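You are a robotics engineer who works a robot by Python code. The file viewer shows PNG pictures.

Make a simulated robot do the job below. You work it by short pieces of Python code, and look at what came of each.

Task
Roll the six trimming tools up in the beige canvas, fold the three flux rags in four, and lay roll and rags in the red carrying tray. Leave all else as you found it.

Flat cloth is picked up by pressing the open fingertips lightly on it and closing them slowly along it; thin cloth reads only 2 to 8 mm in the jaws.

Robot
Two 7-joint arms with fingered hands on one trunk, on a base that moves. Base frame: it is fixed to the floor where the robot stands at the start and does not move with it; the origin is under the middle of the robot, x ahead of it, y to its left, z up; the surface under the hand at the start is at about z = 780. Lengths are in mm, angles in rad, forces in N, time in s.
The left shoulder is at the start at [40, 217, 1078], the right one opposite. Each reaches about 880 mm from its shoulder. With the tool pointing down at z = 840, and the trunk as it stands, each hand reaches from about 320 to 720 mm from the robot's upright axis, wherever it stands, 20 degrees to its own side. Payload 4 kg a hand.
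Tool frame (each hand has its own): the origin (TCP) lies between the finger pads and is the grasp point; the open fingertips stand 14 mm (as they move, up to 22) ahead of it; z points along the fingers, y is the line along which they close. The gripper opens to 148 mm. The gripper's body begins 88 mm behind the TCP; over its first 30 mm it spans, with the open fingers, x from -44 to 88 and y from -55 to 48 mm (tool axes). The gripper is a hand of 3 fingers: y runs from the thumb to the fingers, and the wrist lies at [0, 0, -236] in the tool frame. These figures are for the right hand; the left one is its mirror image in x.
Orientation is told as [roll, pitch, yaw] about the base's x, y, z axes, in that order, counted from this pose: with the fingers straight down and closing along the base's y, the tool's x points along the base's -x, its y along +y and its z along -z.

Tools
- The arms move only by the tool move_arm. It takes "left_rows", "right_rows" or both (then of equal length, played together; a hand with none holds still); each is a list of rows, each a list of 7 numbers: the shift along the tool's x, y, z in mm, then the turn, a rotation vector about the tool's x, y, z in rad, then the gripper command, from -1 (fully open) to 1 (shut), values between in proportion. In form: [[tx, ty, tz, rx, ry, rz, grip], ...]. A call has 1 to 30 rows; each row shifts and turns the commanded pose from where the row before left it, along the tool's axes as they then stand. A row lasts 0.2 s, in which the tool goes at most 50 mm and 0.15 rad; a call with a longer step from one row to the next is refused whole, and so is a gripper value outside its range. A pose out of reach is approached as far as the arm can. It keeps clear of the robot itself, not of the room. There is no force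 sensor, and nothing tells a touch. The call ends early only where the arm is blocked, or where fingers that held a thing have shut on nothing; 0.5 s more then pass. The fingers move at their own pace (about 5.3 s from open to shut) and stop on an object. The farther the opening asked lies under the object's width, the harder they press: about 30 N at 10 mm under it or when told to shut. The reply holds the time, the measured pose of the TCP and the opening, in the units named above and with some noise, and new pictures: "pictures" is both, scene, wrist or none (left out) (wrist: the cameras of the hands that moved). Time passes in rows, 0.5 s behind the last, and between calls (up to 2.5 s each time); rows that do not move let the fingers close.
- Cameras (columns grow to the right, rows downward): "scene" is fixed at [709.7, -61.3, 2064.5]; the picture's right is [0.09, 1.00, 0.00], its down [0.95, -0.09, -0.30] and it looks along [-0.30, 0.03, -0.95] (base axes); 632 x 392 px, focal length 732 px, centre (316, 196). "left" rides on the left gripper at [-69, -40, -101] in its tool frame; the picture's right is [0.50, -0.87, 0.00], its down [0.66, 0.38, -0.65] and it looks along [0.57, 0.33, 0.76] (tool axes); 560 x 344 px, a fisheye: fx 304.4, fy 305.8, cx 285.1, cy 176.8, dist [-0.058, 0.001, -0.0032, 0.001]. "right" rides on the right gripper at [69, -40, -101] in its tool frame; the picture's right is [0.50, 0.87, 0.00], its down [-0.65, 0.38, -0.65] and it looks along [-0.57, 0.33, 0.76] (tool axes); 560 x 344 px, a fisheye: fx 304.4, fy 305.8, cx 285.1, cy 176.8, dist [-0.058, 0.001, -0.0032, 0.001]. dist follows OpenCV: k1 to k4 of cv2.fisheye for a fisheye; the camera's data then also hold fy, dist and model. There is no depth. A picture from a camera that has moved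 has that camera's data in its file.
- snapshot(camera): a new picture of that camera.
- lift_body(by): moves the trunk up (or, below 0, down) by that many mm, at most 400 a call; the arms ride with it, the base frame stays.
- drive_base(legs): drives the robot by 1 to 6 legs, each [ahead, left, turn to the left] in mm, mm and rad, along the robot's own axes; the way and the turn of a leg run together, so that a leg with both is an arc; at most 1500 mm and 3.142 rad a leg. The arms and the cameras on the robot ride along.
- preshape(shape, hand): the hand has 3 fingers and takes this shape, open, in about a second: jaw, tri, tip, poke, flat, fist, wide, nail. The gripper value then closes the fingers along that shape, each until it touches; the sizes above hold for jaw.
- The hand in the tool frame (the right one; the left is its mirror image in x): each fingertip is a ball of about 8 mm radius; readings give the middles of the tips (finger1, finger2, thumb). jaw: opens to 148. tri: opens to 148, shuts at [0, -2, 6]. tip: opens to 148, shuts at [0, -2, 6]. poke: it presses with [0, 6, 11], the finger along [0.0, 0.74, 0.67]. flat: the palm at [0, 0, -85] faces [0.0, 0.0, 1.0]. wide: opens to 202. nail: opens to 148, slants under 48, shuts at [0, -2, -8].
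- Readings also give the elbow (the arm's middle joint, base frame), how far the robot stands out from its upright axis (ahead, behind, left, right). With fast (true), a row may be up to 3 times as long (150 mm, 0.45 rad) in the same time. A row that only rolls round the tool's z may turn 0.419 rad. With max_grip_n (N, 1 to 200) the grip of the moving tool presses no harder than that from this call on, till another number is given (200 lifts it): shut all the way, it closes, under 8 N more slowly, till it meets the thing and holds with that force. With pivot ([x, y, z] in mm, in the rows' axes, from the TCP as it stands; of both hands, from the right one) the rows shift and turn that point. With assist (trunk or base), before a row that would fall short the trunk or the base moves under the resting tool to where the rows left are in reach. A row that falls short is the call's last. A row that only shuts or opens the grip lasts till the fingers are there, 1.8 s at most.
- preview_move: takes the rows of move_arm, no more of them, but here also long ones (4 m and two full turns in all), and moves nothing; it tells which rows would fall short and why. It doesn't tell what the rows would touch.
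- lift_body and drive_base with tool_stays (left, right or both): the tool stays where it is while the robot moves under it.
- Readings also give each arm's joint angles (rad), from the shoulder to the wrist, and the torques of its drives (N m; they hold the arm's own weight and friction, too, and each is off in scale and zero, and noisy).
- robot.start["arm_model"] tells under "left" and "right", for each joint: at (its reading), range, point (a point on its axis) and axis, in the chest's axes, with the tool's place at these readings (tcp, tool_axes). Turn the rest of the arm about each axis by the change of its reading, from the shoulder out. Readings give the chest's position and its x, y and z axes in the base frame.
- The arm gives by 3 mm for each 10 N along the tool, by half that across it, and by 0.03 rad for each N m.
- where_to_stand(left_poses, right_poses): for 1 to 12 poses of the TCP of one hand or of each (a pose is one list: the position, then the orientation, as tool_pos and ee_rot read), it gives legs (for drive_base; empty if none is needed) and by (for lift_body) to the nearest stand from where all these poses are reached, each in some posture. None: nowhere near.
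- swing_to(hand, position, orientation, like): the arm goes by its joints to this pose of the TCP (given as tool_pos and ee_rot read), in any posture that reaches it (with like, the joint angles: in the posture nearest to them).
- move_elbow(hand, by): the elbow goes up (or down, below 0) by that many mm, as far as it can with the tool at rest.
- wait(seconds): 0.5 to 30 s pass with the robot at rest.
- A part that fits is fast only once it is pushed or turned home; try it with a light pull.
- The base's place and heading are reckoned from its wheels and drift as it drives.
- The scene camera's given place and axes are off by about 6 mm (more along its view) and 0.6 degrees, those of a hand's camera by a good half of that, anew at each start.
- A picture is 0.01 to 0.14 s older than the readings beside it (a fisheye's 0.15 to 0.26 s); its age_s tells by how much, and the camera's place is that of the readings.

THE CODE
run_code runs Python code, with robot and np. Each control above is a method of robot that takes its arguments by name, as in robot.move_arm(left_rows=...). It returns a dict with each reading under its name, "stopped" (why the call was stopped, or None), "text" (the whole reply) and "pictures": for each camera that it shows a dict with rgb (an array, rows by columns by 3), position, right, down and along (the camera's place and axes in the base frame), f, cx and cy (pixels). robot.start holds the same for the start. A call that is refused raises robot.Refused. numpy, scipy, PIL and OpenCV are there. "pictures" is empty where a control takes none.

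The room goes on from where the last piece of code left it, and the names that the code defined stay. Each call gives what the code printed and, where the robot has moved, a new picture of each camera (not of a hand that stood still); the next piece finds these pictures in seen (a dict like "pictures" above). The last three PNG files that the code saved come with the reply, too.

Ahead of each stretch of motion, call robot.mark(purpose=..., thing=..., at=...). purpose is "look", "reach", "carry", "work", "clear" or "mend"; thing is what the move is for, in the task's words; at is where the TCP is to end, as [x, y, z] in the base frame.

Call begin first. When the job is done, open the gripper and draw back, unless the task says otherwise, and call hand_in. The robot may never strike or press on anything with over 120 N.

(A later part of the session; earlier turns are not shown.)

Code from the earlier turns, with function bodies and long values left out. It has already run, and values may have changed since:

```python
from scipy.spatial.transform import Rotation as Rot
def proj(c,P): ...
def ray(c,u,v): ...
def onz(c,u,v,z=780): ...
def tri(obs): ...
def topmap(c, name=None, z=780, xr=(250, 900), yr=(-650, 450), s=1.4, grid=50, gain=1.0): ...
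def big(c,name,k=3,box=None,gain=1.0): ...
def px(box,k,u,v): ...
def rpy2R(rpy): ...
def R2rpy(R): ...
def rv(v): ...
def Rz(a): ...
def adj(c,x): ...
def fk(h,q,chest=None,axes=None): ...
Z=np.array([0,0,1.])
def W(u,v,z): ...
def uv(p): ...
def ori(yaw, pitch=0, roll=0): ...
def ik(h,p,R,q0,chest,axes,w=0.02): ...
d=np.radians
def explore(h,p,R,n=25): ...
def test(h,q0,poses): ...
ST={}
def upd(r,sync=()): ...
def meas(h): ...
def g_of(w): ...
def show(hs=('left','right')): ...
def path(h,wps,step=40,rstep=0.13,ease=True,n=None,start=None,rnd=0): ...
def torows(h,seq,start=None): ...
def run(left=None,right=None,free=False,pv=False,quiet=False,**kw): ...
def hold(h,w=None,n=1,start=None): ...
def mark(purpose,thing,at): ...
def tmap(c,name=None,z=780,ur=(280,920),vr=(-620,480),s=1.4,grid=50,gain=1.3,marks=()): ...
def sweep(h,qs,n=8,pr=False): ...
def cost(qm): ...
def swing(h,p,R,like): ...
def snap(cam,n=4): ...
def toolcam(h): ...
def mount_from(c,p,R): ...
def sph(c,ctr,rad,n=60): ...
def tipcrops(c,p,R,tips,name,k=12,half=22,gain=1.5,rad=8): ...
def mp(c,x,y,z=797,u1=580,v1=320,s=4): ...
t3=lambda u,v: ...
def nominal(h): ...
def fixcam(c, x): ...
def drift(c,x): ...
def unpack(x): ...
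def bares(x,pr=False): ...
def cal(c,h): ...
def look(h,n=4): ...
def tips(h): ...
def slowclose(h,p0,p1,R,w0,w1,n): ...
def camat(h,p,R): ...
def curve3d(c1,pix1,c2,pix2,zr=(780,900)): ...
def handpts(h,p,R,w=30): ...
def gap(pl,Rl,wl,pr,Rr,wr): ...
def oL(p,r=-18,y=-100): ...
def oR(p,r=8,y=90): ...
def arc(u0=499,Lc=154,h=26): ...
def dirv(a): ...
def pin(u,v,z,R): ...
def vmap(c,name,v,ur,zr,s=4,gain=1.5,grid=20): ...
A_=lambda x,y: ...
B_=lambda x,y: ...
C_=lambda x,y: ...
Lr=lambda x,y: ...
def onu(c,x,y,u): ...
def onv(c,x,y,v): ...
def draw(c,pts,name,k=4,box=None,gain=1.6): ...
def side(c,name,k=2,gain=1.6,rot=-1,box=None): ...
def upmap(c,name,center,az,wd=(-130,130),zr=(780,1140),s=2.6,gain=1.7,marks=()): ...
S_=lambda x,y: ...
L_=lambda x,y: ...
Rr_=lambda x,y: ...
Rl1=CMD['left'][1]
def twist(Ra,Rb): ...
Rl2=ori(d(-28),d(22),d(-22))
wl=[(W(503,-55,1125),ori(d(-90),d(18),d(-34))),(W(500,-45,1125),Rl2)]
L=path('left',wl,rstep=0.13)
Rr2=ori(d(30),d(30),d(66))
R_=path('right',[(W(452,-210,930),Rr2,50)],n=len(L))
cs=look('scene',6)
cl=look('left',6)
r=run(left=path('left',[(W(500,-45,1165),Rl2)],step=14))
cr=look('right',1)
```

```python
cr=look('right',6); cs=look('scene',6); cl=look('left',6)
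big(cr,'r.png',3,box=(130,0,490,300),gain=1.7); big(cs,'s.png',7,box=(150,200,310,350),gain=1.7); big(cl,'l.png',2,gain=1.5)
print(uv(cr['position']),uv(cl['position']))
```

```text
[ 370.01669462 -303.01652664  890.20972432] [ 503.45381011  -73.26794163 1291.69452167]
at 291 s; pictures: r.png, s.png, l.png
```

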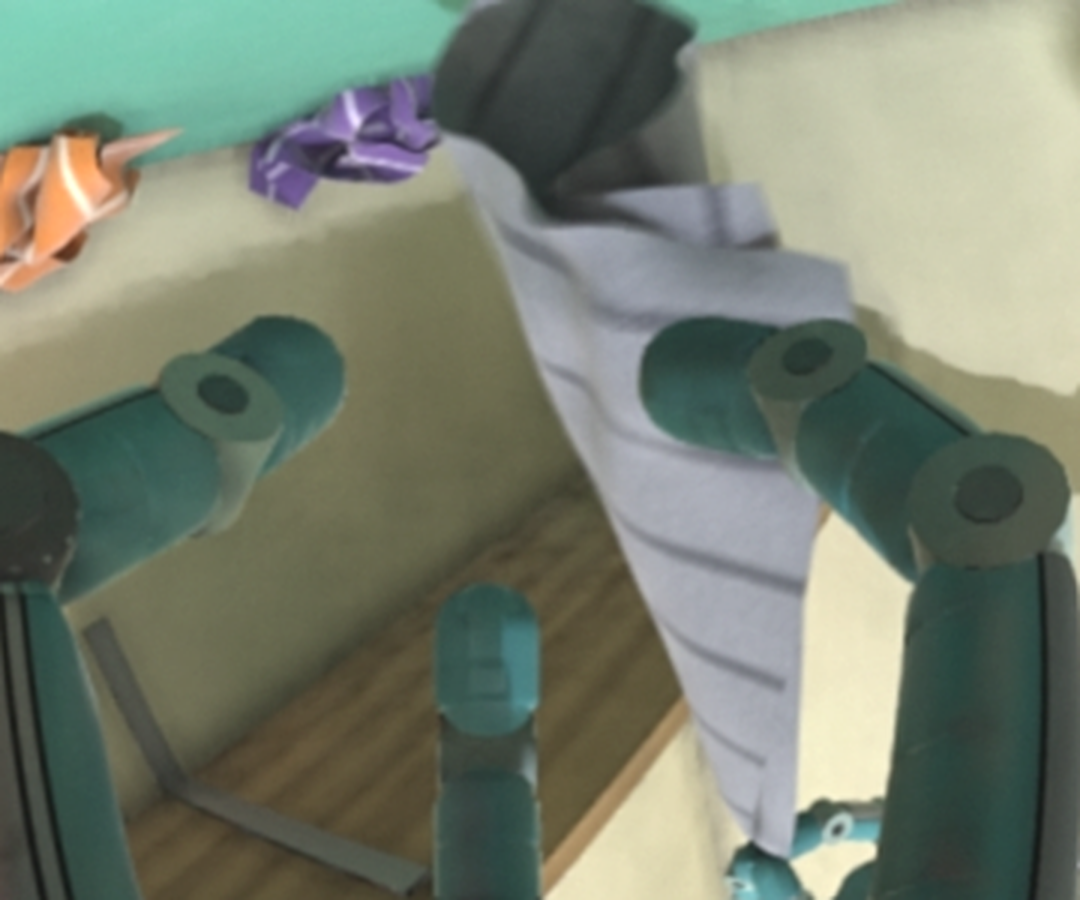

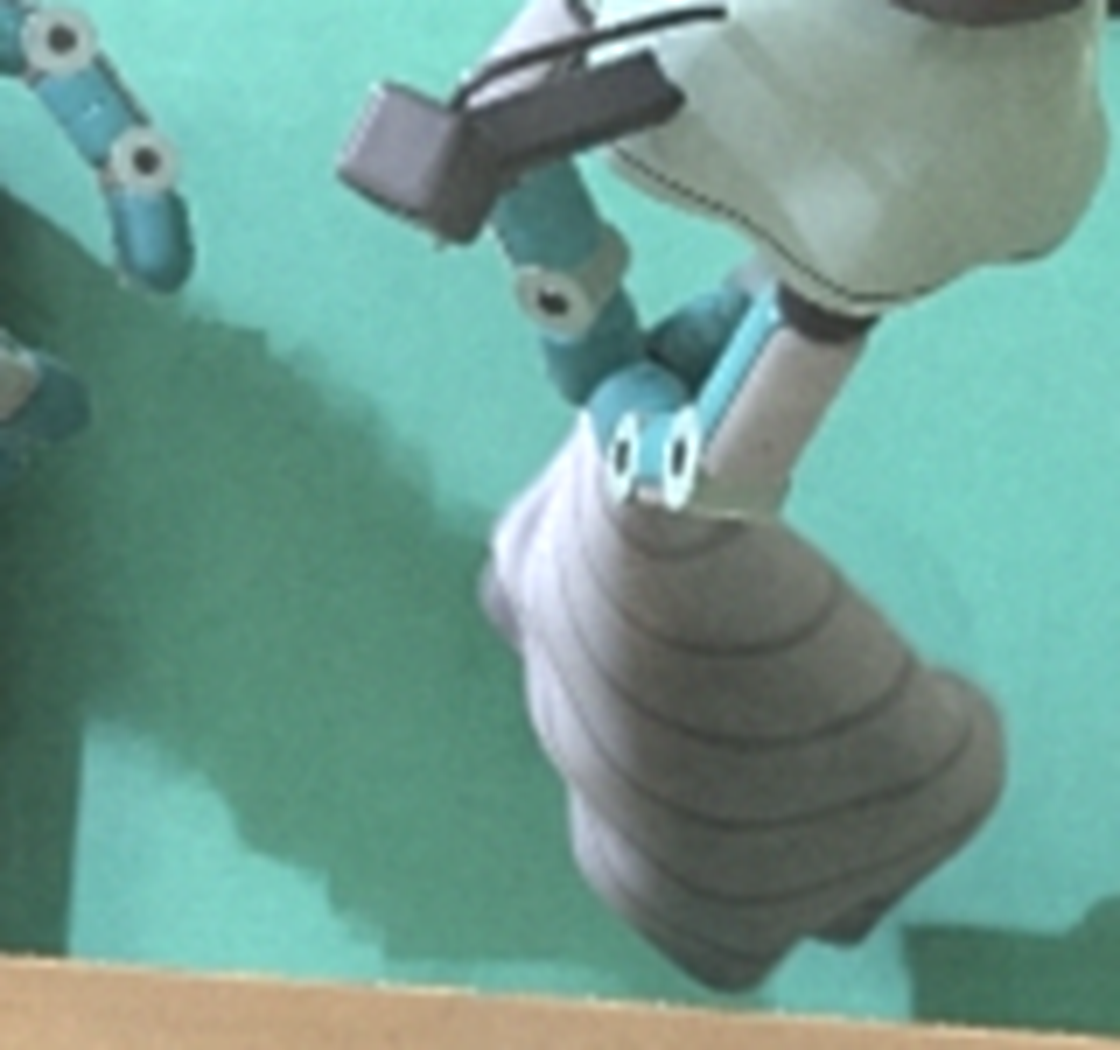

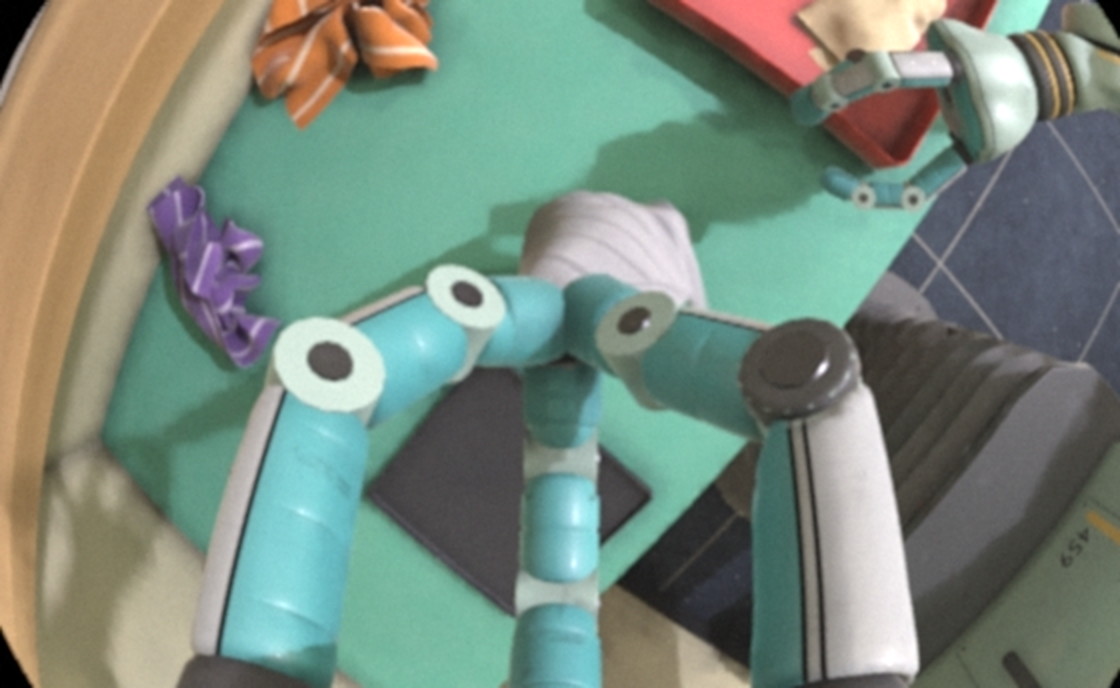

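```python
cr_a=cr
Rr_=lambda x,y:(130+x/3-.33,y/3-.33)
pinchL=meas('left')[0]+meas('left')[1][:,2]*6
for n,q in[('C1',(848,265)),('C3',(760,185))]:
    for v in(-110,-90,-70,-50,-30):
        p=onv(cr,*Rr_(*q),v); print(n,uv(p).round(0),round(np.linalg.norm(p-pinchL)))
CH=np.array(ST['chest position'],float)
Rr3=ori(d(60),d(40),d(24)); C1=W(480,-65,935)
test('right',ST['right_joint angles'],[('m',W(445,-170,960),ori(d(45),d(36),d(45))),('pre',C1-Rr3[:,2]*70,Rr3),('at',C1+W(14,-5,14),Rr3)])
test('left',ST['left_joint angles'],[('a',W(535,-50,1165),ori(d(-8),d(24),d(-14)))])
```

```text
C1 [ 424. -110.  918.] 262
C1 [429. -90. 921.] 253
C1 [435. -70. 924.] 246
C1 [441. -50. 927.] 241
C1 [446. -30. 930.] 238
C3 [ 440. -110.  898.] 276
C3 [447. -90. 899.] 270
C3 [454. -70. 899.] 266
C3 [462. -50. 900.] 263
C3 [469. -30. 901.] 262
m                      [ 1.36  0.89 -1.23  2.5  -2.6   1.33  2.36] err 1.2 0.006 elbow [ 285. -577. 1036.] wrist [ 309. -305. 1096.]
pre                    [ 1.84  0.39 -1.56  2.41 -2.67  1.78  2.21] err 0.0 0.0 elbow [ 373. -424. 1172.] wrist [ 283. -160. 1149.]
at                     [ 1.73  0.38 -1.62  2.22 -2.73  1.64  2.13] err 0.0 0.0 elbow [ 383. -419. 1134.] wrist [ 342. -143. 1114.]
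a                      [ 2.58  0.29 -2.21  1.52  2.68 -1.23  2.74] err 0.0 0.0 elbow [ 245.  203. 1371.] wrist [ 439.    2. 1374.]
at 291 s; pictures: none, as the robot has not moved
```

```python
Rr3=ori(d(58),d(36),d(28)); Rl3=ori(d(-8),d(24),d(-14))
ppre=W(478,-75,936)-Rr3[:,2]*72; print(uv(ppre))
R_=path('right',[(W(448,-175,965),ori(d(42),d(33),d(48)),44),(ppre,Rr3,44)],rnd=0.8,rstep=0.11)
L=path('left',[(W(535,-50,1165),Rl3)],n=7)
print(gap(*L[-1][:2],10,*R_[-1][:2],44))
r=run(left=L,right=R_,pv=True)
if 'every row is in reach' in r['text']:
    mark('reach','second corner of the grey flux rag',W(485,-78,940))
    r=run(left=L,right=R_)
    print(ST['left_fingertips'])
```

```text
[ 435.67946183 -102.34635403  987.43101176]
(np.float64(139.2), (np.int64(16), np.int64(17)))
11 rows; every row is in reach
left fingertips at the last pose, as now bent (base frame): [[527.0, -137.0, 1165.0], [516.0, -133.0, 1158.0], [521.0, -146.0, 1163.0]]
right fingertips at the last pose, as now bent (base frame): [[395.0, -172.0, 960.0], [424.0, -141.0, 998.0], [436.0, -196.0, 988.0]]
left uvz [ 537.1  -50.9 1164.3] meas-cmd [ 2.1 -0.9 -0.7] drot [-0.     0.    -0.001] w 13.0 q [ 2.57  0.3  -2.17  1.54  2.64 -1.25  2.79] elbow [ 248.  209. 1371.]
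right uvz [ 436.2 -102.4  985.8] meas-cmd [ 0.5 -0.  -1.6] drot [0.002 0.002 0.001] w 43.6 q [ 1.74  0.5  -1.43  2.44 -2.61  1.74  2.16] elbow [ 367. -461. 1141.]
t 294.4 stopped None chest [   4.  -94. 1080.]
[[-5.3, 0.8, 1.9], [7.8, 2.4, 2.2], [-0.4, -8.0, 3.1]]
at 294 s; pictures: scene, right, left
```

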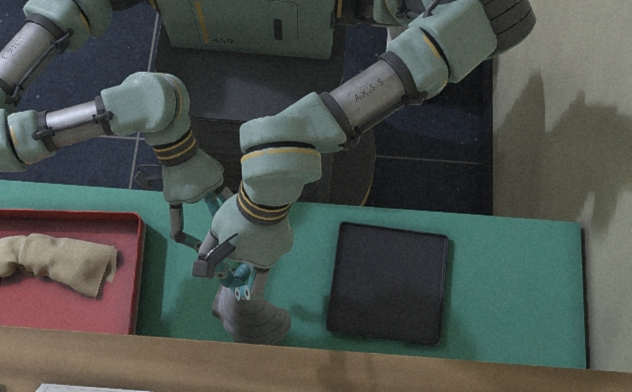

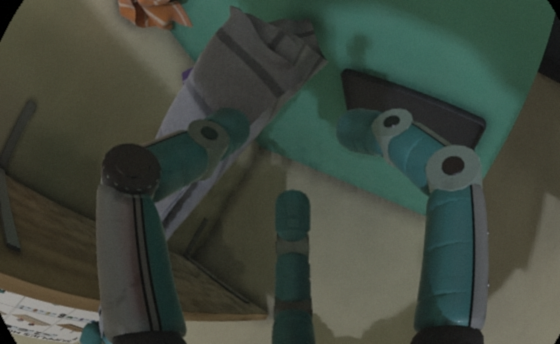

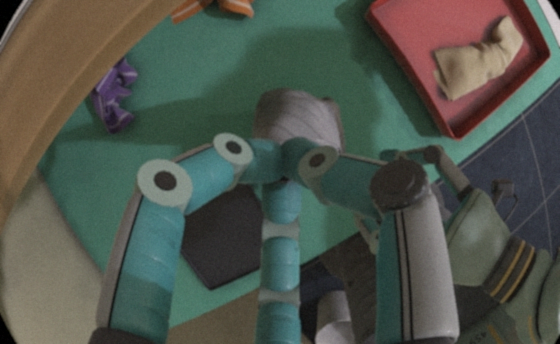

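```python
cr=look('right',6); cs=look('scene',6); cl=look('left',6)
big(cr,'r.png',2,gain=1.7); big(cs,'s.png',7,box=(150,200,310,350),gain=1.7); big(cl,'l.png',2,gain=1.5)
print(uv(cr['position']),uv(cl['position']))
```

```text
[ 377.98570641 -212.78645046 1020.79183348] [ 553.73078731  -74.78484592 1291.04472023]
at 295 s; pictures: r.png, s.png, l.png
```

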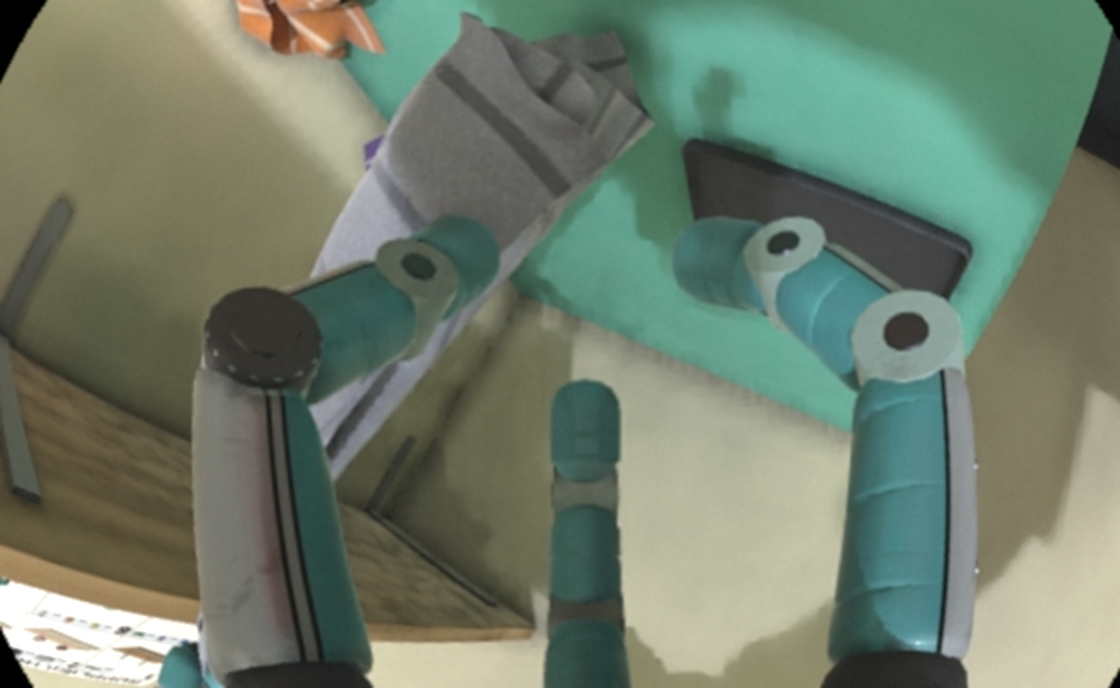

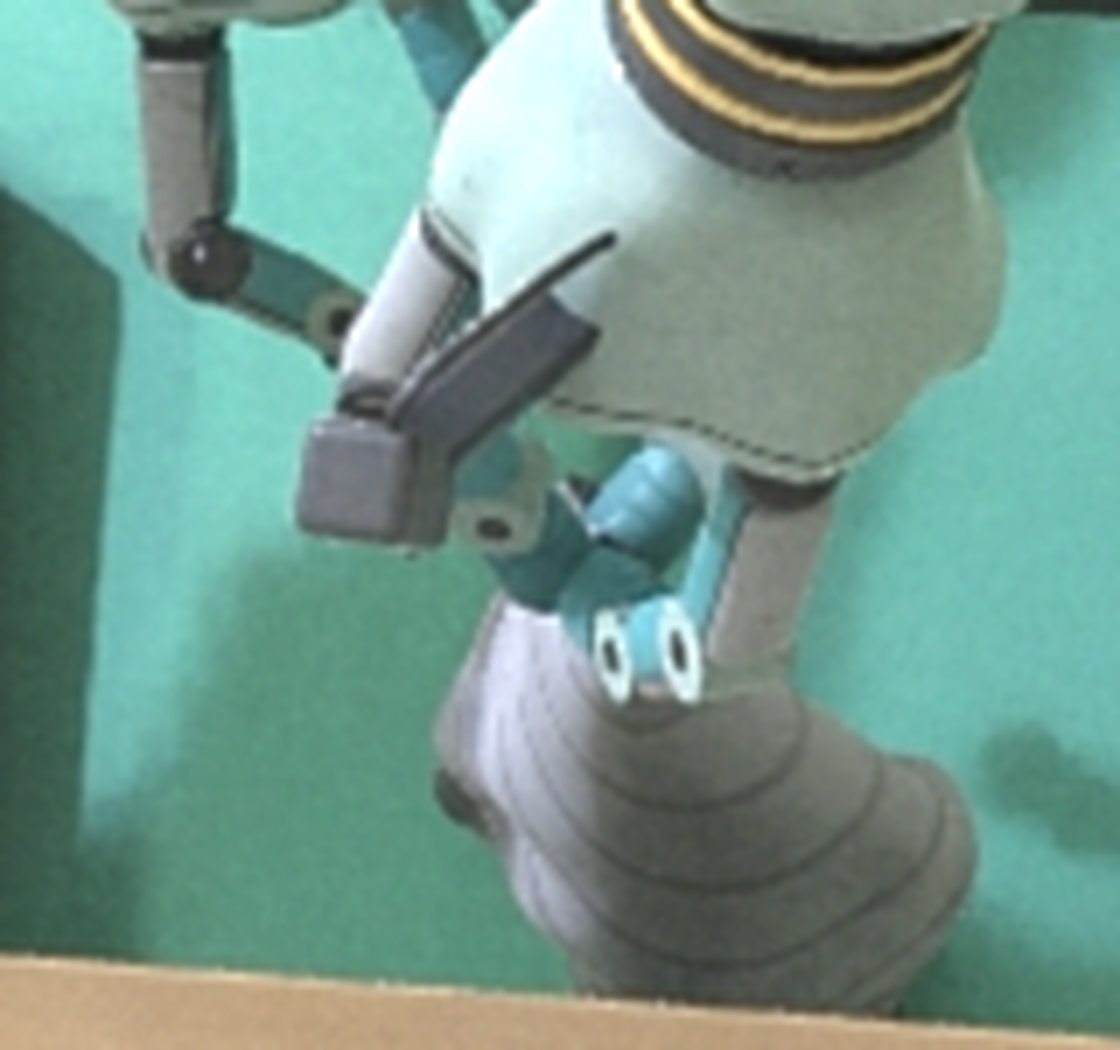

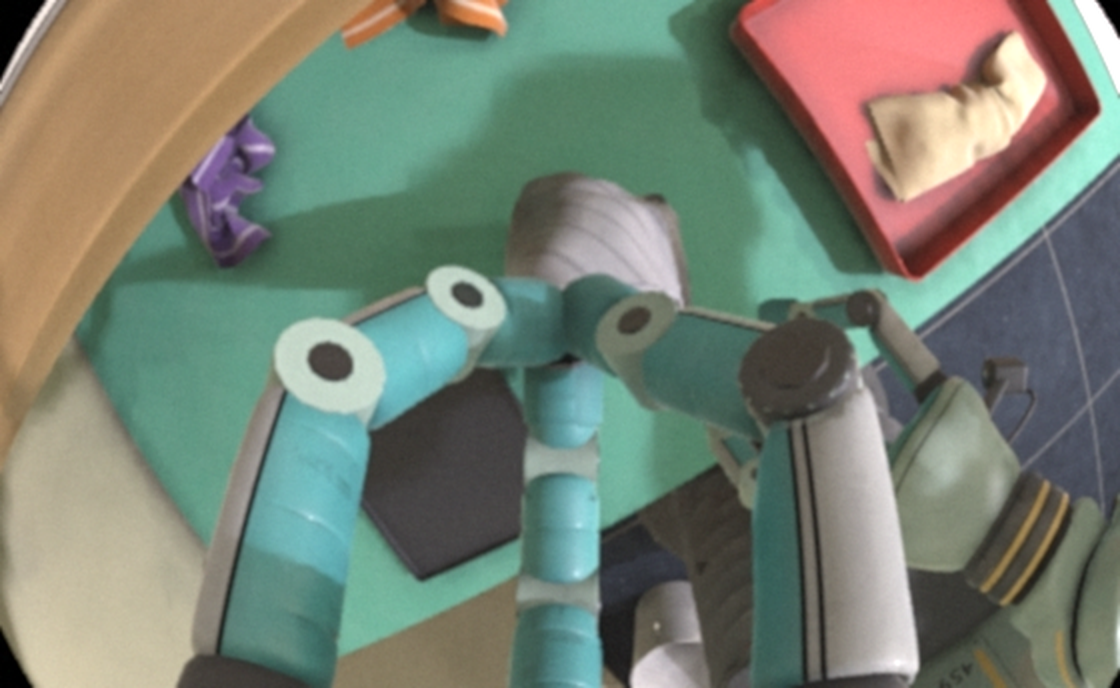

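```python
cr=look('right',10); cs=look('scene',10)
big(cr,'r.png',7,box=(200,0,350,140),gain=2.2)
S_=lambda x,y:(150+x/7-0.43,200+y/7-0.43)
Ps=[(str(z),onz(cs,*S_(560,483),z)) for z in range(900,980,10)]+[('b'+str(z),onz(cs,*S_(587,478),z)) for z in range(880,940,20)]
for n,p in Ps: print(n,uv(p).round(0))
draw(cr,Ps,'r2.png',7,(200,0,350,140),2.2)
big(cs,'s.png',16,box=(200,250,260,320),gain=2)
```

```text
900 [466. -91. 900.]
910 [468. -89. 910.]
920 [470. -88. 920.]
930 [472. -87. 930.]
940 [474. -86. 940.]
950 [476. -84. 950.]
960 [478. -83. 960.]
970 [481. -82. 970.]
b880 [460. -87. 880.]
b900 [464. -85. 900.]
b920 [468. -82. 920.]
at 295 s; pictures: r.png, r2.png, s.png
```

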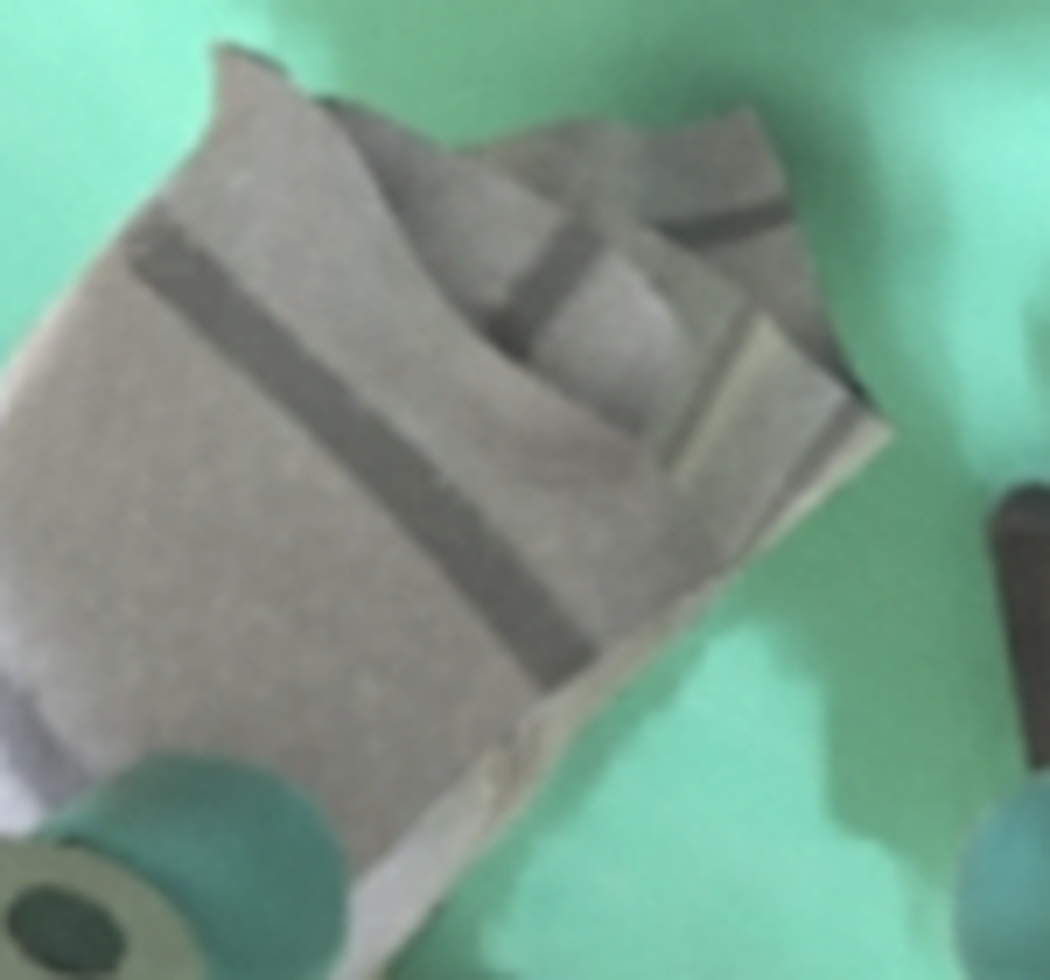

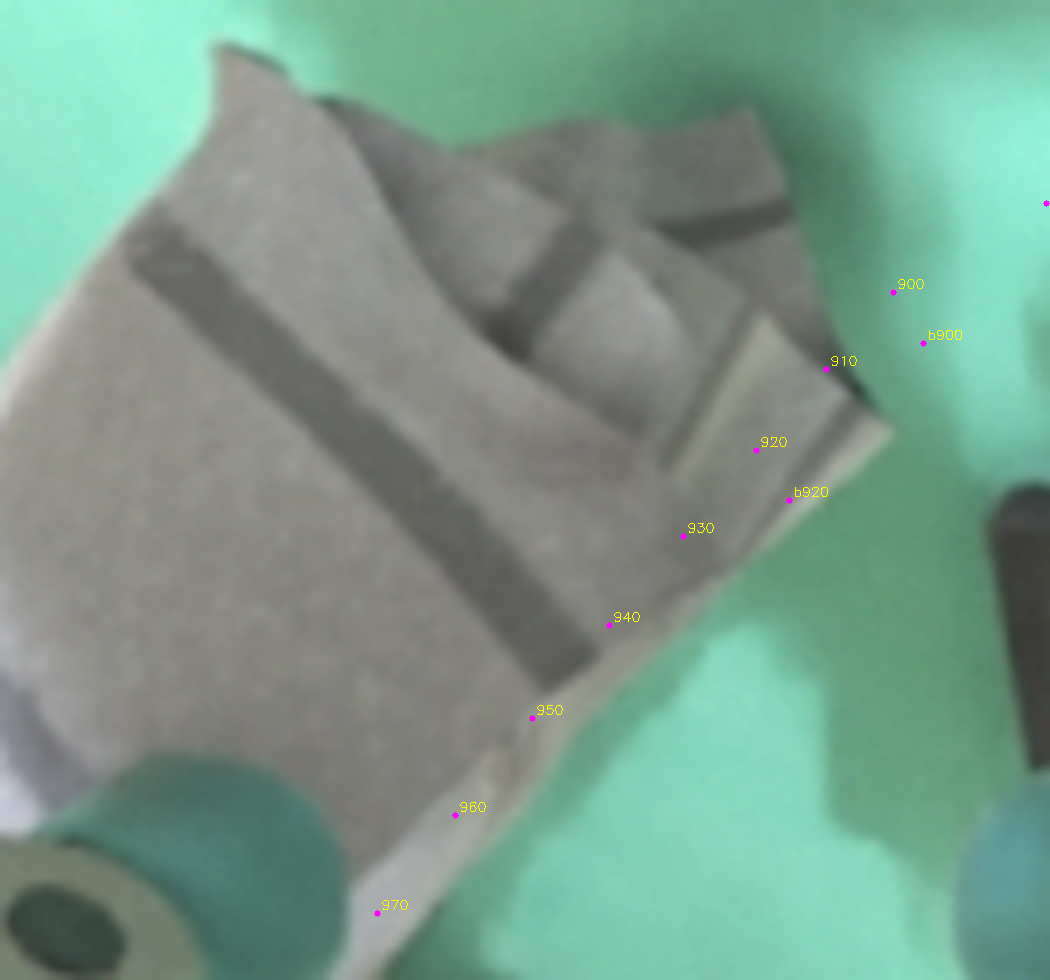

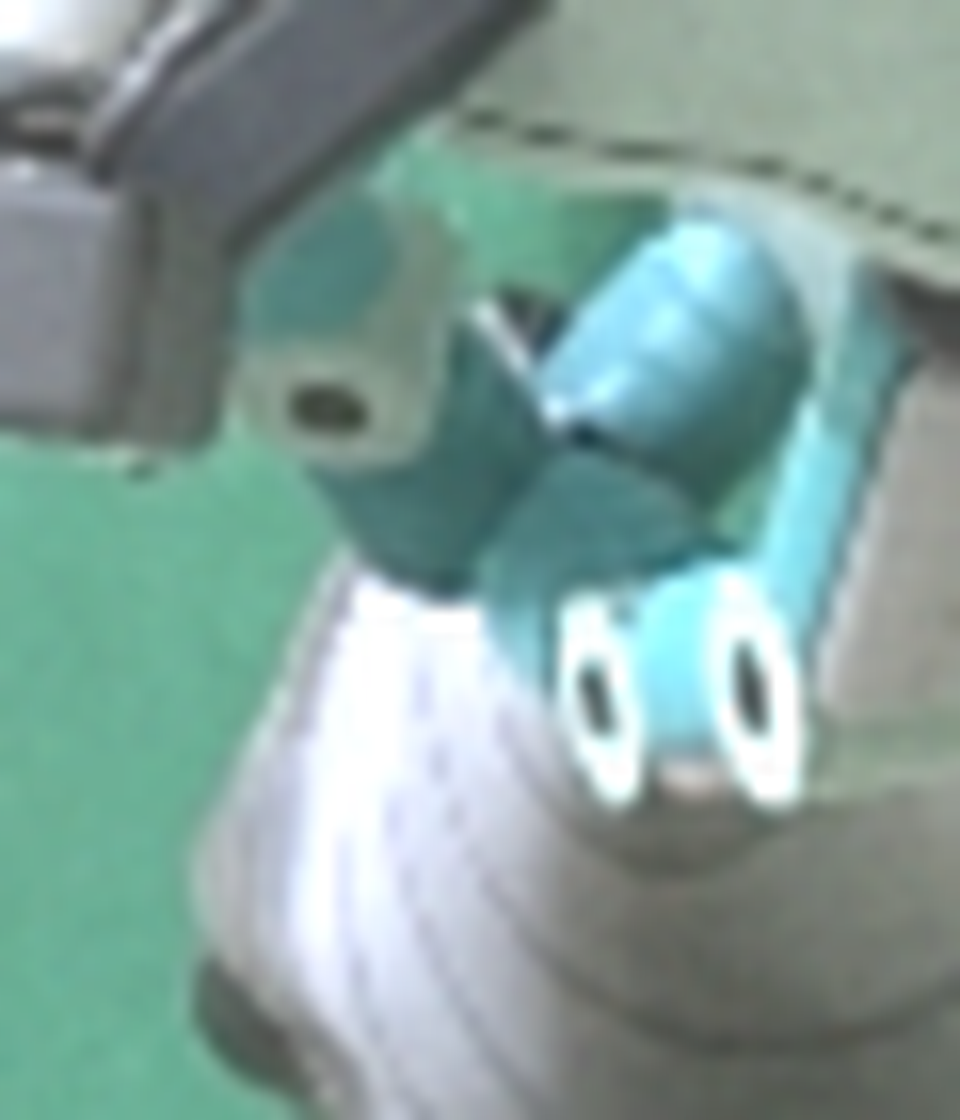

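```python
Rr_=lambda x,y:(200+x/7-.43,y/7-.43)
C3=onz(cr,*Rr_(892,432),908); C1=onz(cr,*Rr_(725,570),927); print(uv(C3),uv(C1),uv(onz(cr,*Rr_(750,305),903)),uv(onz(cr,*Rr_(600,225),898)))
out=dirv(155); P=C3-out*15+4*Z; zr=Rr3[:,2]
pw=P+out*26-zr*5
R_=path('right',[(pw+W(-6,-4,25),Rr3,36),(pw,Rr3,36)],step=16,rnd=0.5)
cr_b=cr
r=run(right=R_)
cr=look('right',8)
draw(cr,[('C3',C3),('C1',C1),('P',P)],'r.png',5,(170,40,400,230),2.2)
```

```text
[464.58278988 -80.40541524 908.        ] [472.12742425 -79.17042883 927.        ] [479.88153853 -88.6313899  903.        ] [498.72329435 -91.62024355 898.        ]
right uvz [452.1 -77.3 914.5] meas-cmd [ 0.4  0.4 -1.1] drot [0.004 0.001 0.004] w 35.8 q [ 1.61  0.43 -1.58  2.38 -2.83  1.69  2.22] elbow [ 382. -437. 1090.]
t 296.5 stopped None chest [   4.  -94. 1077.]
at 297 s; pictures: scene, right, r.png
```

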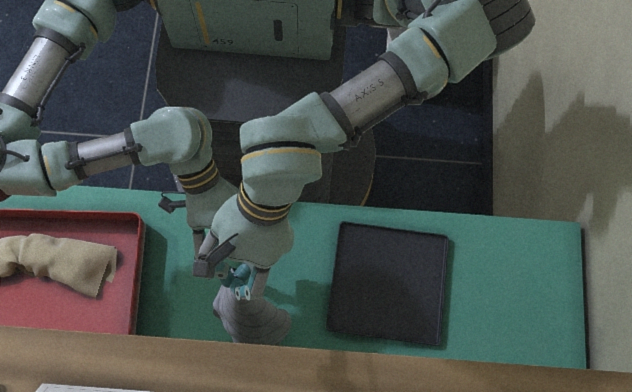

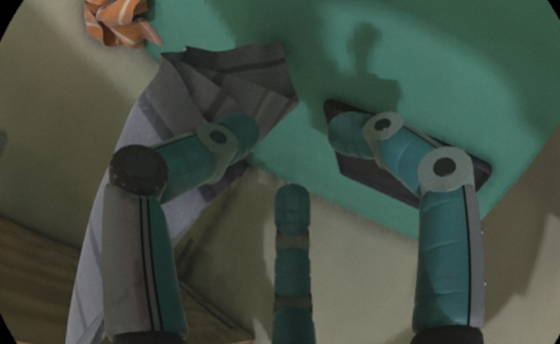

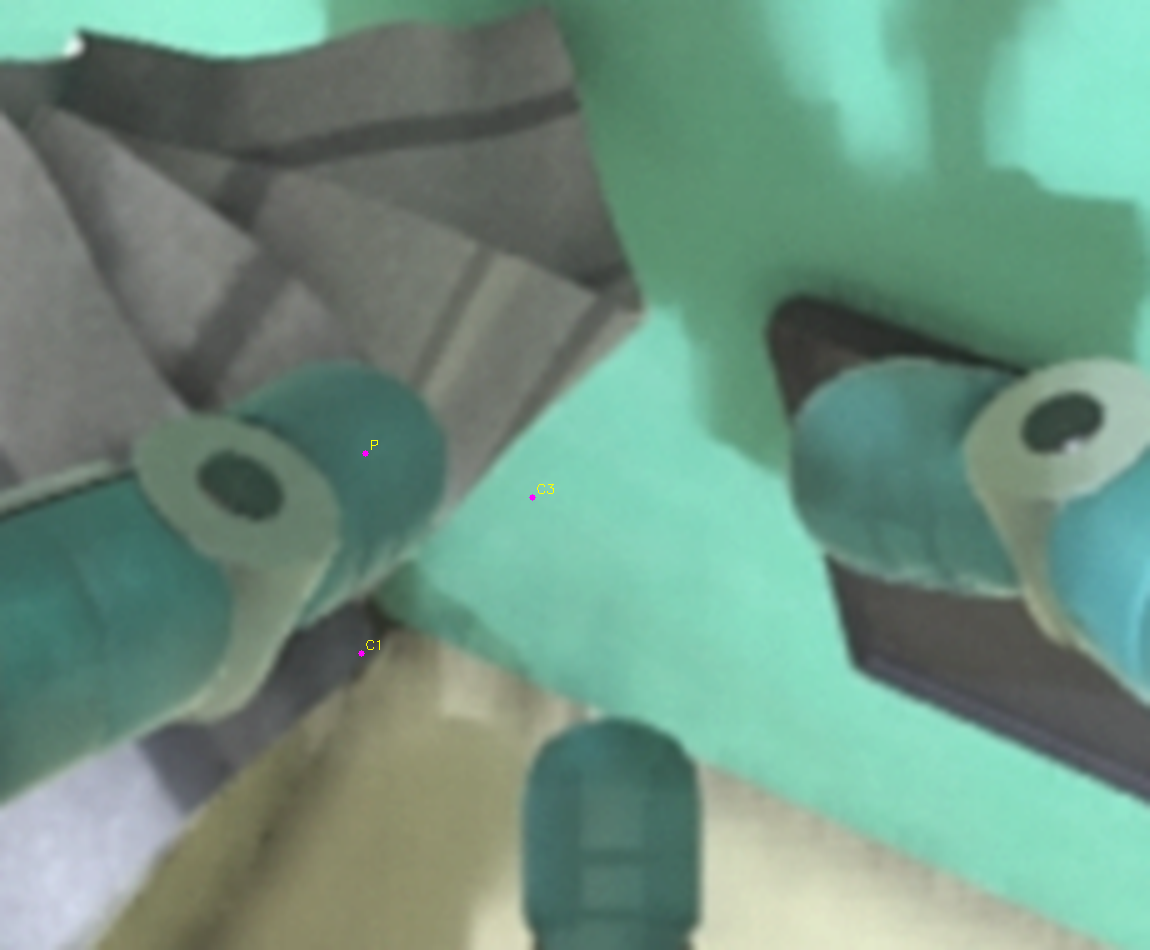

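```python
R5_=lambda x,y:(170+x/5-.4,40+y/5-.4)
for n,a,b in[('C3',(892,432),(645,315)),('C1',(725,570),(378,622)),('S1',(575,672),(205,795)),('st',(855,402),(605,298)),('st2',(750,300),(485,248)),('C2',(750,105),(547,8))]:
    p,e=tri([(cr_b,*Rr_(*a)),(cr,*R5_(*b))]); print(n,uv(p).round(1),np.round(e,1))
print(curve3d(cr_b,[Rr_(*q) for q in[(370,170),(440,285),(500,350),(570,395),(640,435)]],cr,[R5_(*q) for q in[(0,110),(50,175),(100,275),(150,360),(190,410),(378,622)]],(880,960)).round(1))
print(curve3d(cr_b,[Rr_(*q) for q in[(850,470),(800,510),(740,565)]],cr,[R5_(*q) for q in[(645,315),(570,390),(500,460),(440,520),(378,600)]],(850,960)).round(1))
print(tips('right').round(1))
big(cr,'r.png',2,gain=1.9)
```

```text
C3 [515.7  -2.7 841.7] [0.3 0.3]
C1 [477.  -72.5 922.3] [0.1 0.1]
S1 [474.3 -85.3 945.2] [0.4 0.4]
st [515.9 -14.4 847.5] [0.3 0.3]
st2 [511.4 -50.6 866.2] [0.2 0.2]
C2 [558.1 -22.5 795. ] [0.8 0.8]
[[ 5.200e+02 -1.010e+02  9.030e+02  3.000e-01]
 [ 5.113e+02 -9.130e+01  9.090e+02  4.000e-01]
 [ 5.023e+02 -8.790e+01  9.135e+02  3.000e-01]
 [ 4.921e+02 -8.710e+01  9.170e+02  3.000e-01]
 [ 4.821e+02 -8.760e+01  9.205e+02  4.000e-01]]
[[ 5.179e+02 -2.500e+00  8.505e+02  6.000e-01]
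 [ 5.175e+02 -8.000e+00  8.640e+02  1.000e-01]
 [ 5.193e+02 -1.000e+01  8.770e+02  1.000e-01]]
[[437.1 -79.  893.1]
 [455.8 -53.2 922.4]
 [473.7 -93.3 915.1]]
at 297 s; pictures: r.png
```

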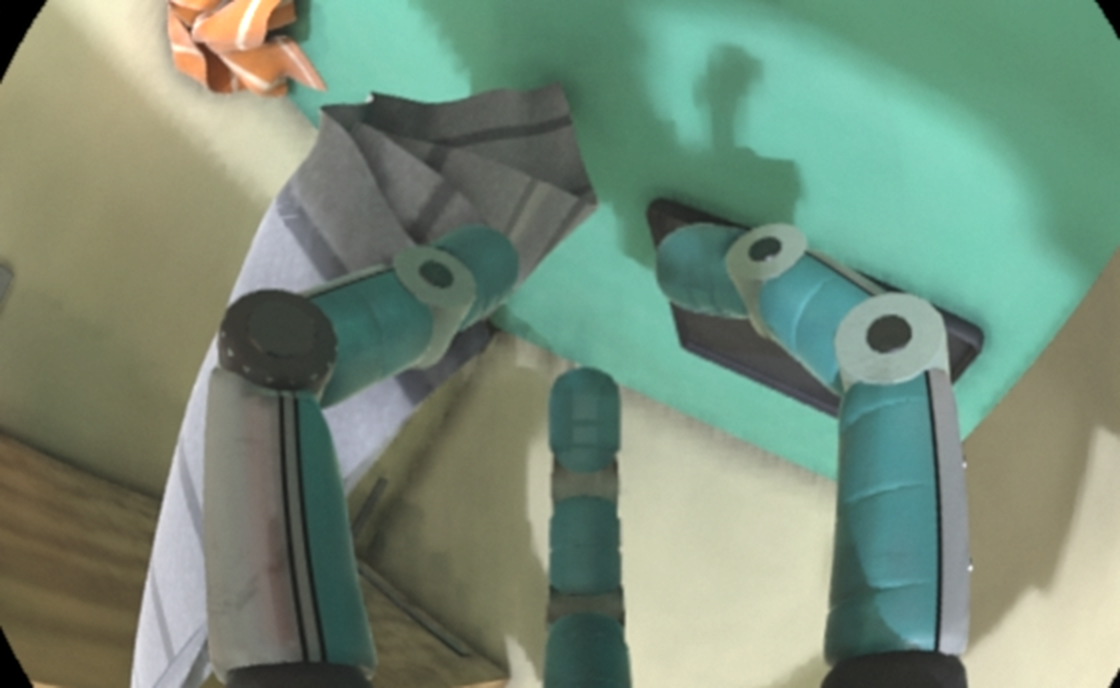

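```python
P=W(484,-84,932)+Z*1.0
pa=P-zr*6; pb=P+W(2,0,1)-zr*3
R_=path('right',[(pa+W(-16,0,-3),Rr3,36),(pa,Rr3,36)],step=10)
r=run(right=R_,quiet=True)
cr=look('right',3); big(cr,'r0.png',2,gain=1.9)
r=run(right=slowclose('right',pa,pb,Rr3,36,0,7)+[(pb,Rr3,1.0)],max_grip_n=20)
print(ST['right_fingertips'])
cr=look('right',3); big(cr,'r.png',2,gain=1.9)
```

```text
right uvz [485.4 -85.4 934.9] meas-cmd [ 1.2 -0.3 -1.2] drot [0.004 0.001 0.002] w 16.7 q [ 1.62  0.48 -1.52  2.28 -2.71  1.61  2.11] elbow [ 376. -453. 1096.]
t 301.8 stopped None chest [   4.  -94. 1077.]
[[7.3, 2.8, 2.0], [-7.2, 3.0, 2.1], [-0.6, -10.2, 1.3]]
at 302 s; pictures: scene, right, r0.png, r.png
```

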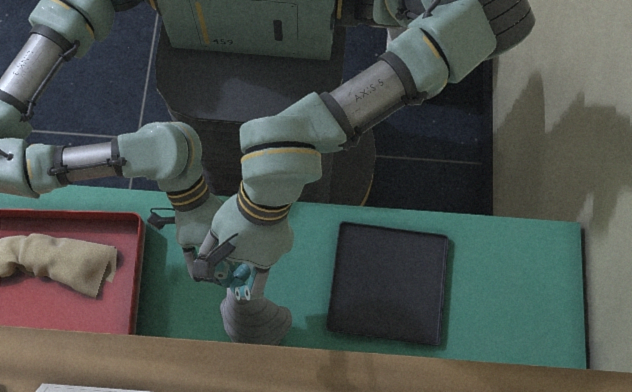

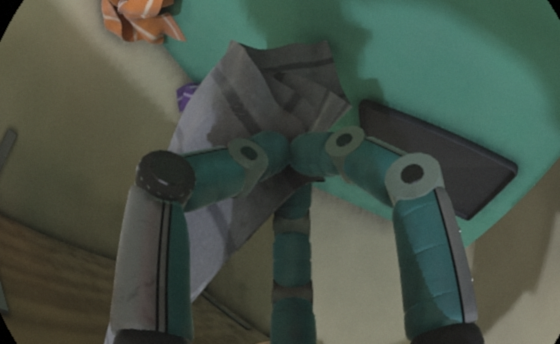

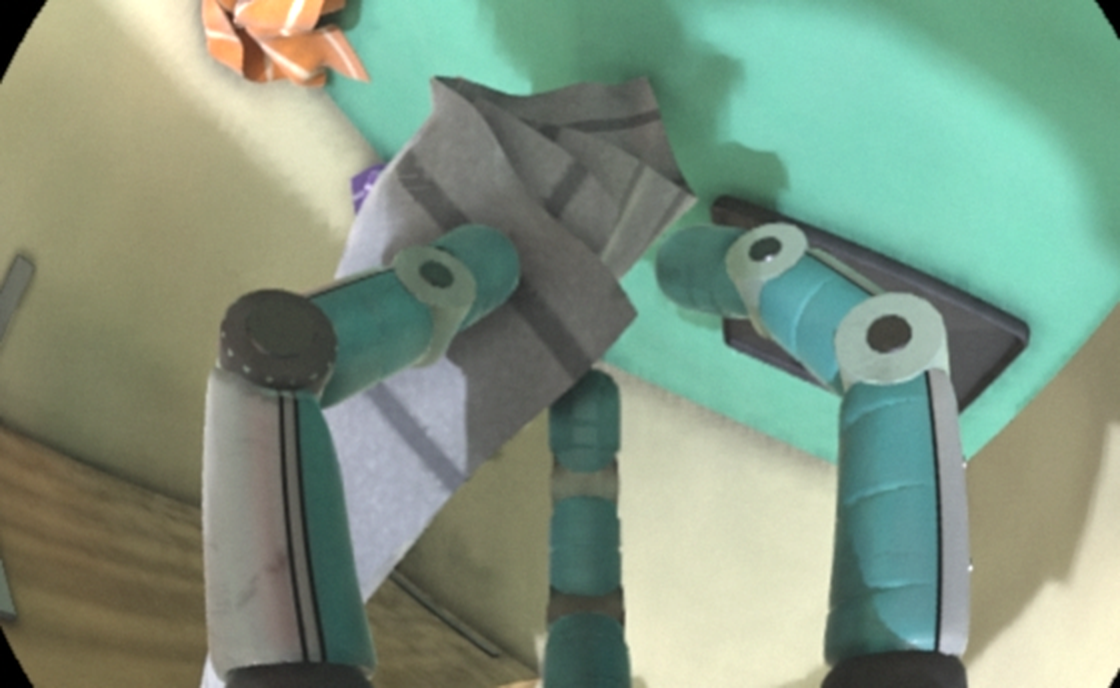

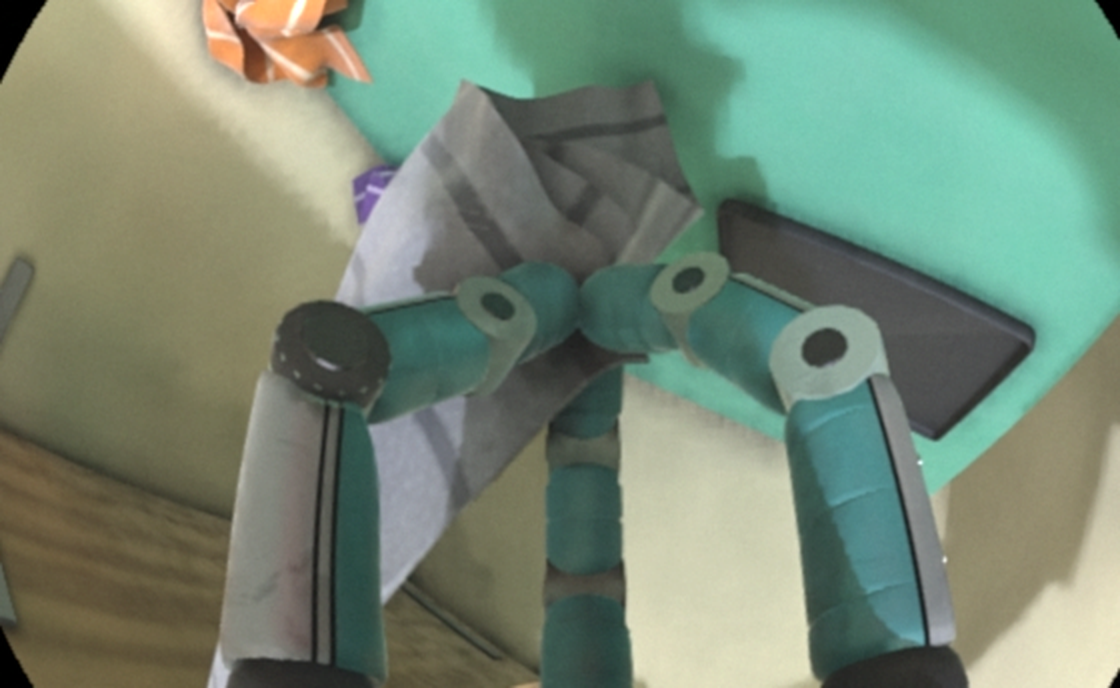

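```python
best=[]
for yr in(30,45,60,75,90):
  for pr_,rr in((0,45),(-10,40),(0,55)):
    for yl in(-180,-150,-120,-90):
      for pl_,rl in((0,0),(10,-10)):
        g=gap(W(432,-188,796),ori(d(yl),d(pl_),d(rl)),36,W(517,-176,815),ori(d(yr),d(pr_),d(rr)),5)[0]
        best.append((g,yr,pr_,rr,yl,pl_,rl))
best.sort(reverse=True)
for b in best[:6]: print(b)
for b in [b for b in best if b[5]==0][:6]: print(b)
Rls=ori(d(-120),d(8),d(-35)); Rrs=ori(d(50),d(8),d(35))
wl=[(W(535,-10,1140),ori(d(-55),d(18),d(-22))),(W(530,42,1080),Rls)]
wr=[(W(505,-160,995),ori(d(54),d(24),d(32))),(W(530,-188,1080),Rrs)]
L=path('left',wl,n=16,rnd=1,rstep=0.14); R_=path('right',wr,n=16,rnd=0.7,step=20)
print([int(np.linalg.norm(a[0]+6*a[1][:,2]-b[0]-6*b[1][:,2])) for a,b in zip(L,R_)],[gap(a[0],a[1],10,b[0],b[1],10)[0] for a,b in zip(L,R_)])
r=run(left=L,right=R_,pv=True)
```

```text
(np.float64(33.4), 90, -10, 40, -90, 10, -10)
(np.float64(27.6), 90, 0, 45, -90, 10, -10)
(np.float64(27.2), 60, -10, 40, -120, 10, -10)
(np.float64(26.9), 90, 0, 55, -90, 10, -10)
(np.float64(25.0), 60, 0, 45, -120, 10, -10)
(np.float64(24.5), 75, 0, 55, -120, 10, -10)
(np.float64(20.3), 90, -10, 40, -90, 0, 0)
(np.float64(20.1), 60, -10, 40, -120, 0, 0)
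(np.float64(18.0), 60, 0, 55, -120, 0, 0)
(np.float64(16.3), 60, 0, 45, -120, 0, 0)
(np.float64(15.8), 45, -10, 40, -120, 0, 0)
(np.float64(15.3), 75, -10, 40, -120, 0, 0)
[230, 221, 215, 210, 207, 205, 205, 203, 201, 199, 199, 200, 204, 211, 219, 223] [np.float64(138.0), np.float64(133.3), np.float64(130.8), np.float64(129.8), np.float64(126.6), np.float64(125.5), np.float64(127.3), np.float64(130.3), np.float64(133.7), np.float64(138.4), np.float64(143.7), np.float64(149.9), np.float64(157.5), np.float64(165.4), np.float64(174.3), np.float64(179.0)]
16 rows; every row is in reach
left fingertips at the last pose, as now bent (base frame): [[530.0, -50.0, 1081.0], [539.0, -43.0, 1075.0], [526.0, -43.0, 1074.0]]
right fingertips at the last pose, as now bent (base frame): [[487.0, -271.0, 1075.0], [497.0, -265.0, 1082.0], [501.0, -277.0, 1075.0]]
at 302 s; pictures: scene
```

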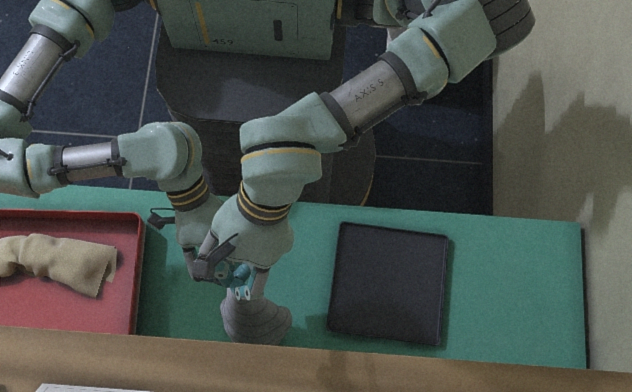

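```python
wl[-1]=(W(530,45,1080),Rls); wr[-1]=(W(530,-191,1080),Rrs)
L=path('left',wl,n=16,rnd=1,rstep=0.14); R_=path('right',wr,n=16,rnd=0.7,step=20)
mark('work','spread the grey flux rag',wr[-1][0])
r=run(left=L,right=R_)
print(ST['left_fingertips'],ST['right_fingertips'])
```

```text
left uvz [ 531.4   44.2 1079.9] meas-cmd [ 1.4 -0.8 -0.1] drot [ 0.001 -0.    -0.005] w 12.8 q [ 1.95  0.78 -1.52  1.6   2.59 -1.56  0.84] elbow [ 301.  359. 1183.]
right uvz [ 531.1 -190.1 1079. ] meas-cmd [ 1.1  0.9 -1. ] drot [0.003 0.001 0.007] w 16.4 q [ 1.78  0.68 -1.25  1.6  -1.69  1.69  1.24] elbow [ 333. -517. 1150.]
t 305.8 stopped None chest [   5.  -93. 1077.]
[[-5.8, 2.4, 1.4], [7.8, 2.4, 2.2], [-0.4, -8.0, 3.1]] [[7.3, 2.8, 2.0], [-7.2, 3.0, 2.1], [-0.1, -10.3, 2.9]]
at 306 s; pictures: scene, right, left
```

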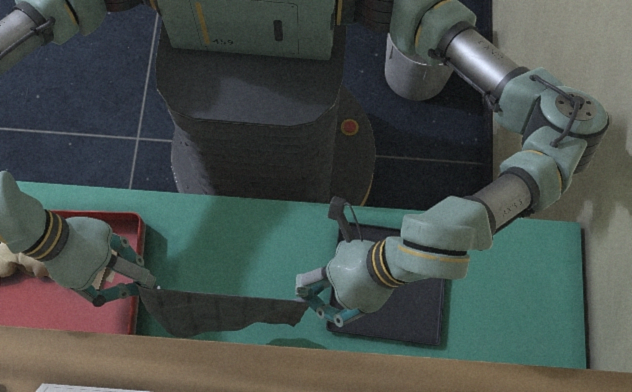

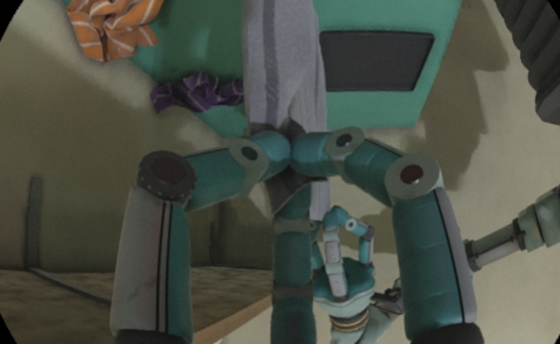

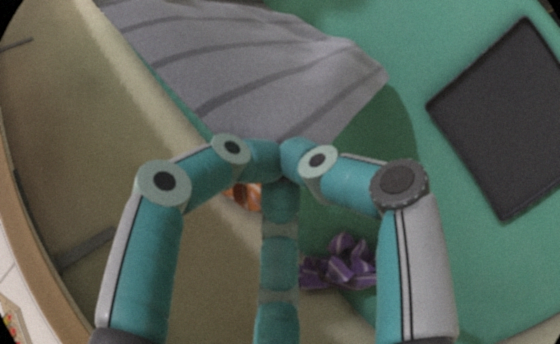

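```python
cr=look('right',4); cs=look('scene',6); cl=look('left',4)
big(cr,'r.png',2,gain=1.7); big(cs,'s.png',5,box=(100,200,360,350),gain=1.7); big(cl,'l.png',2,gain=1.7)
```

```text
at 309 s; pictures: r.png, s.png, l.png
```

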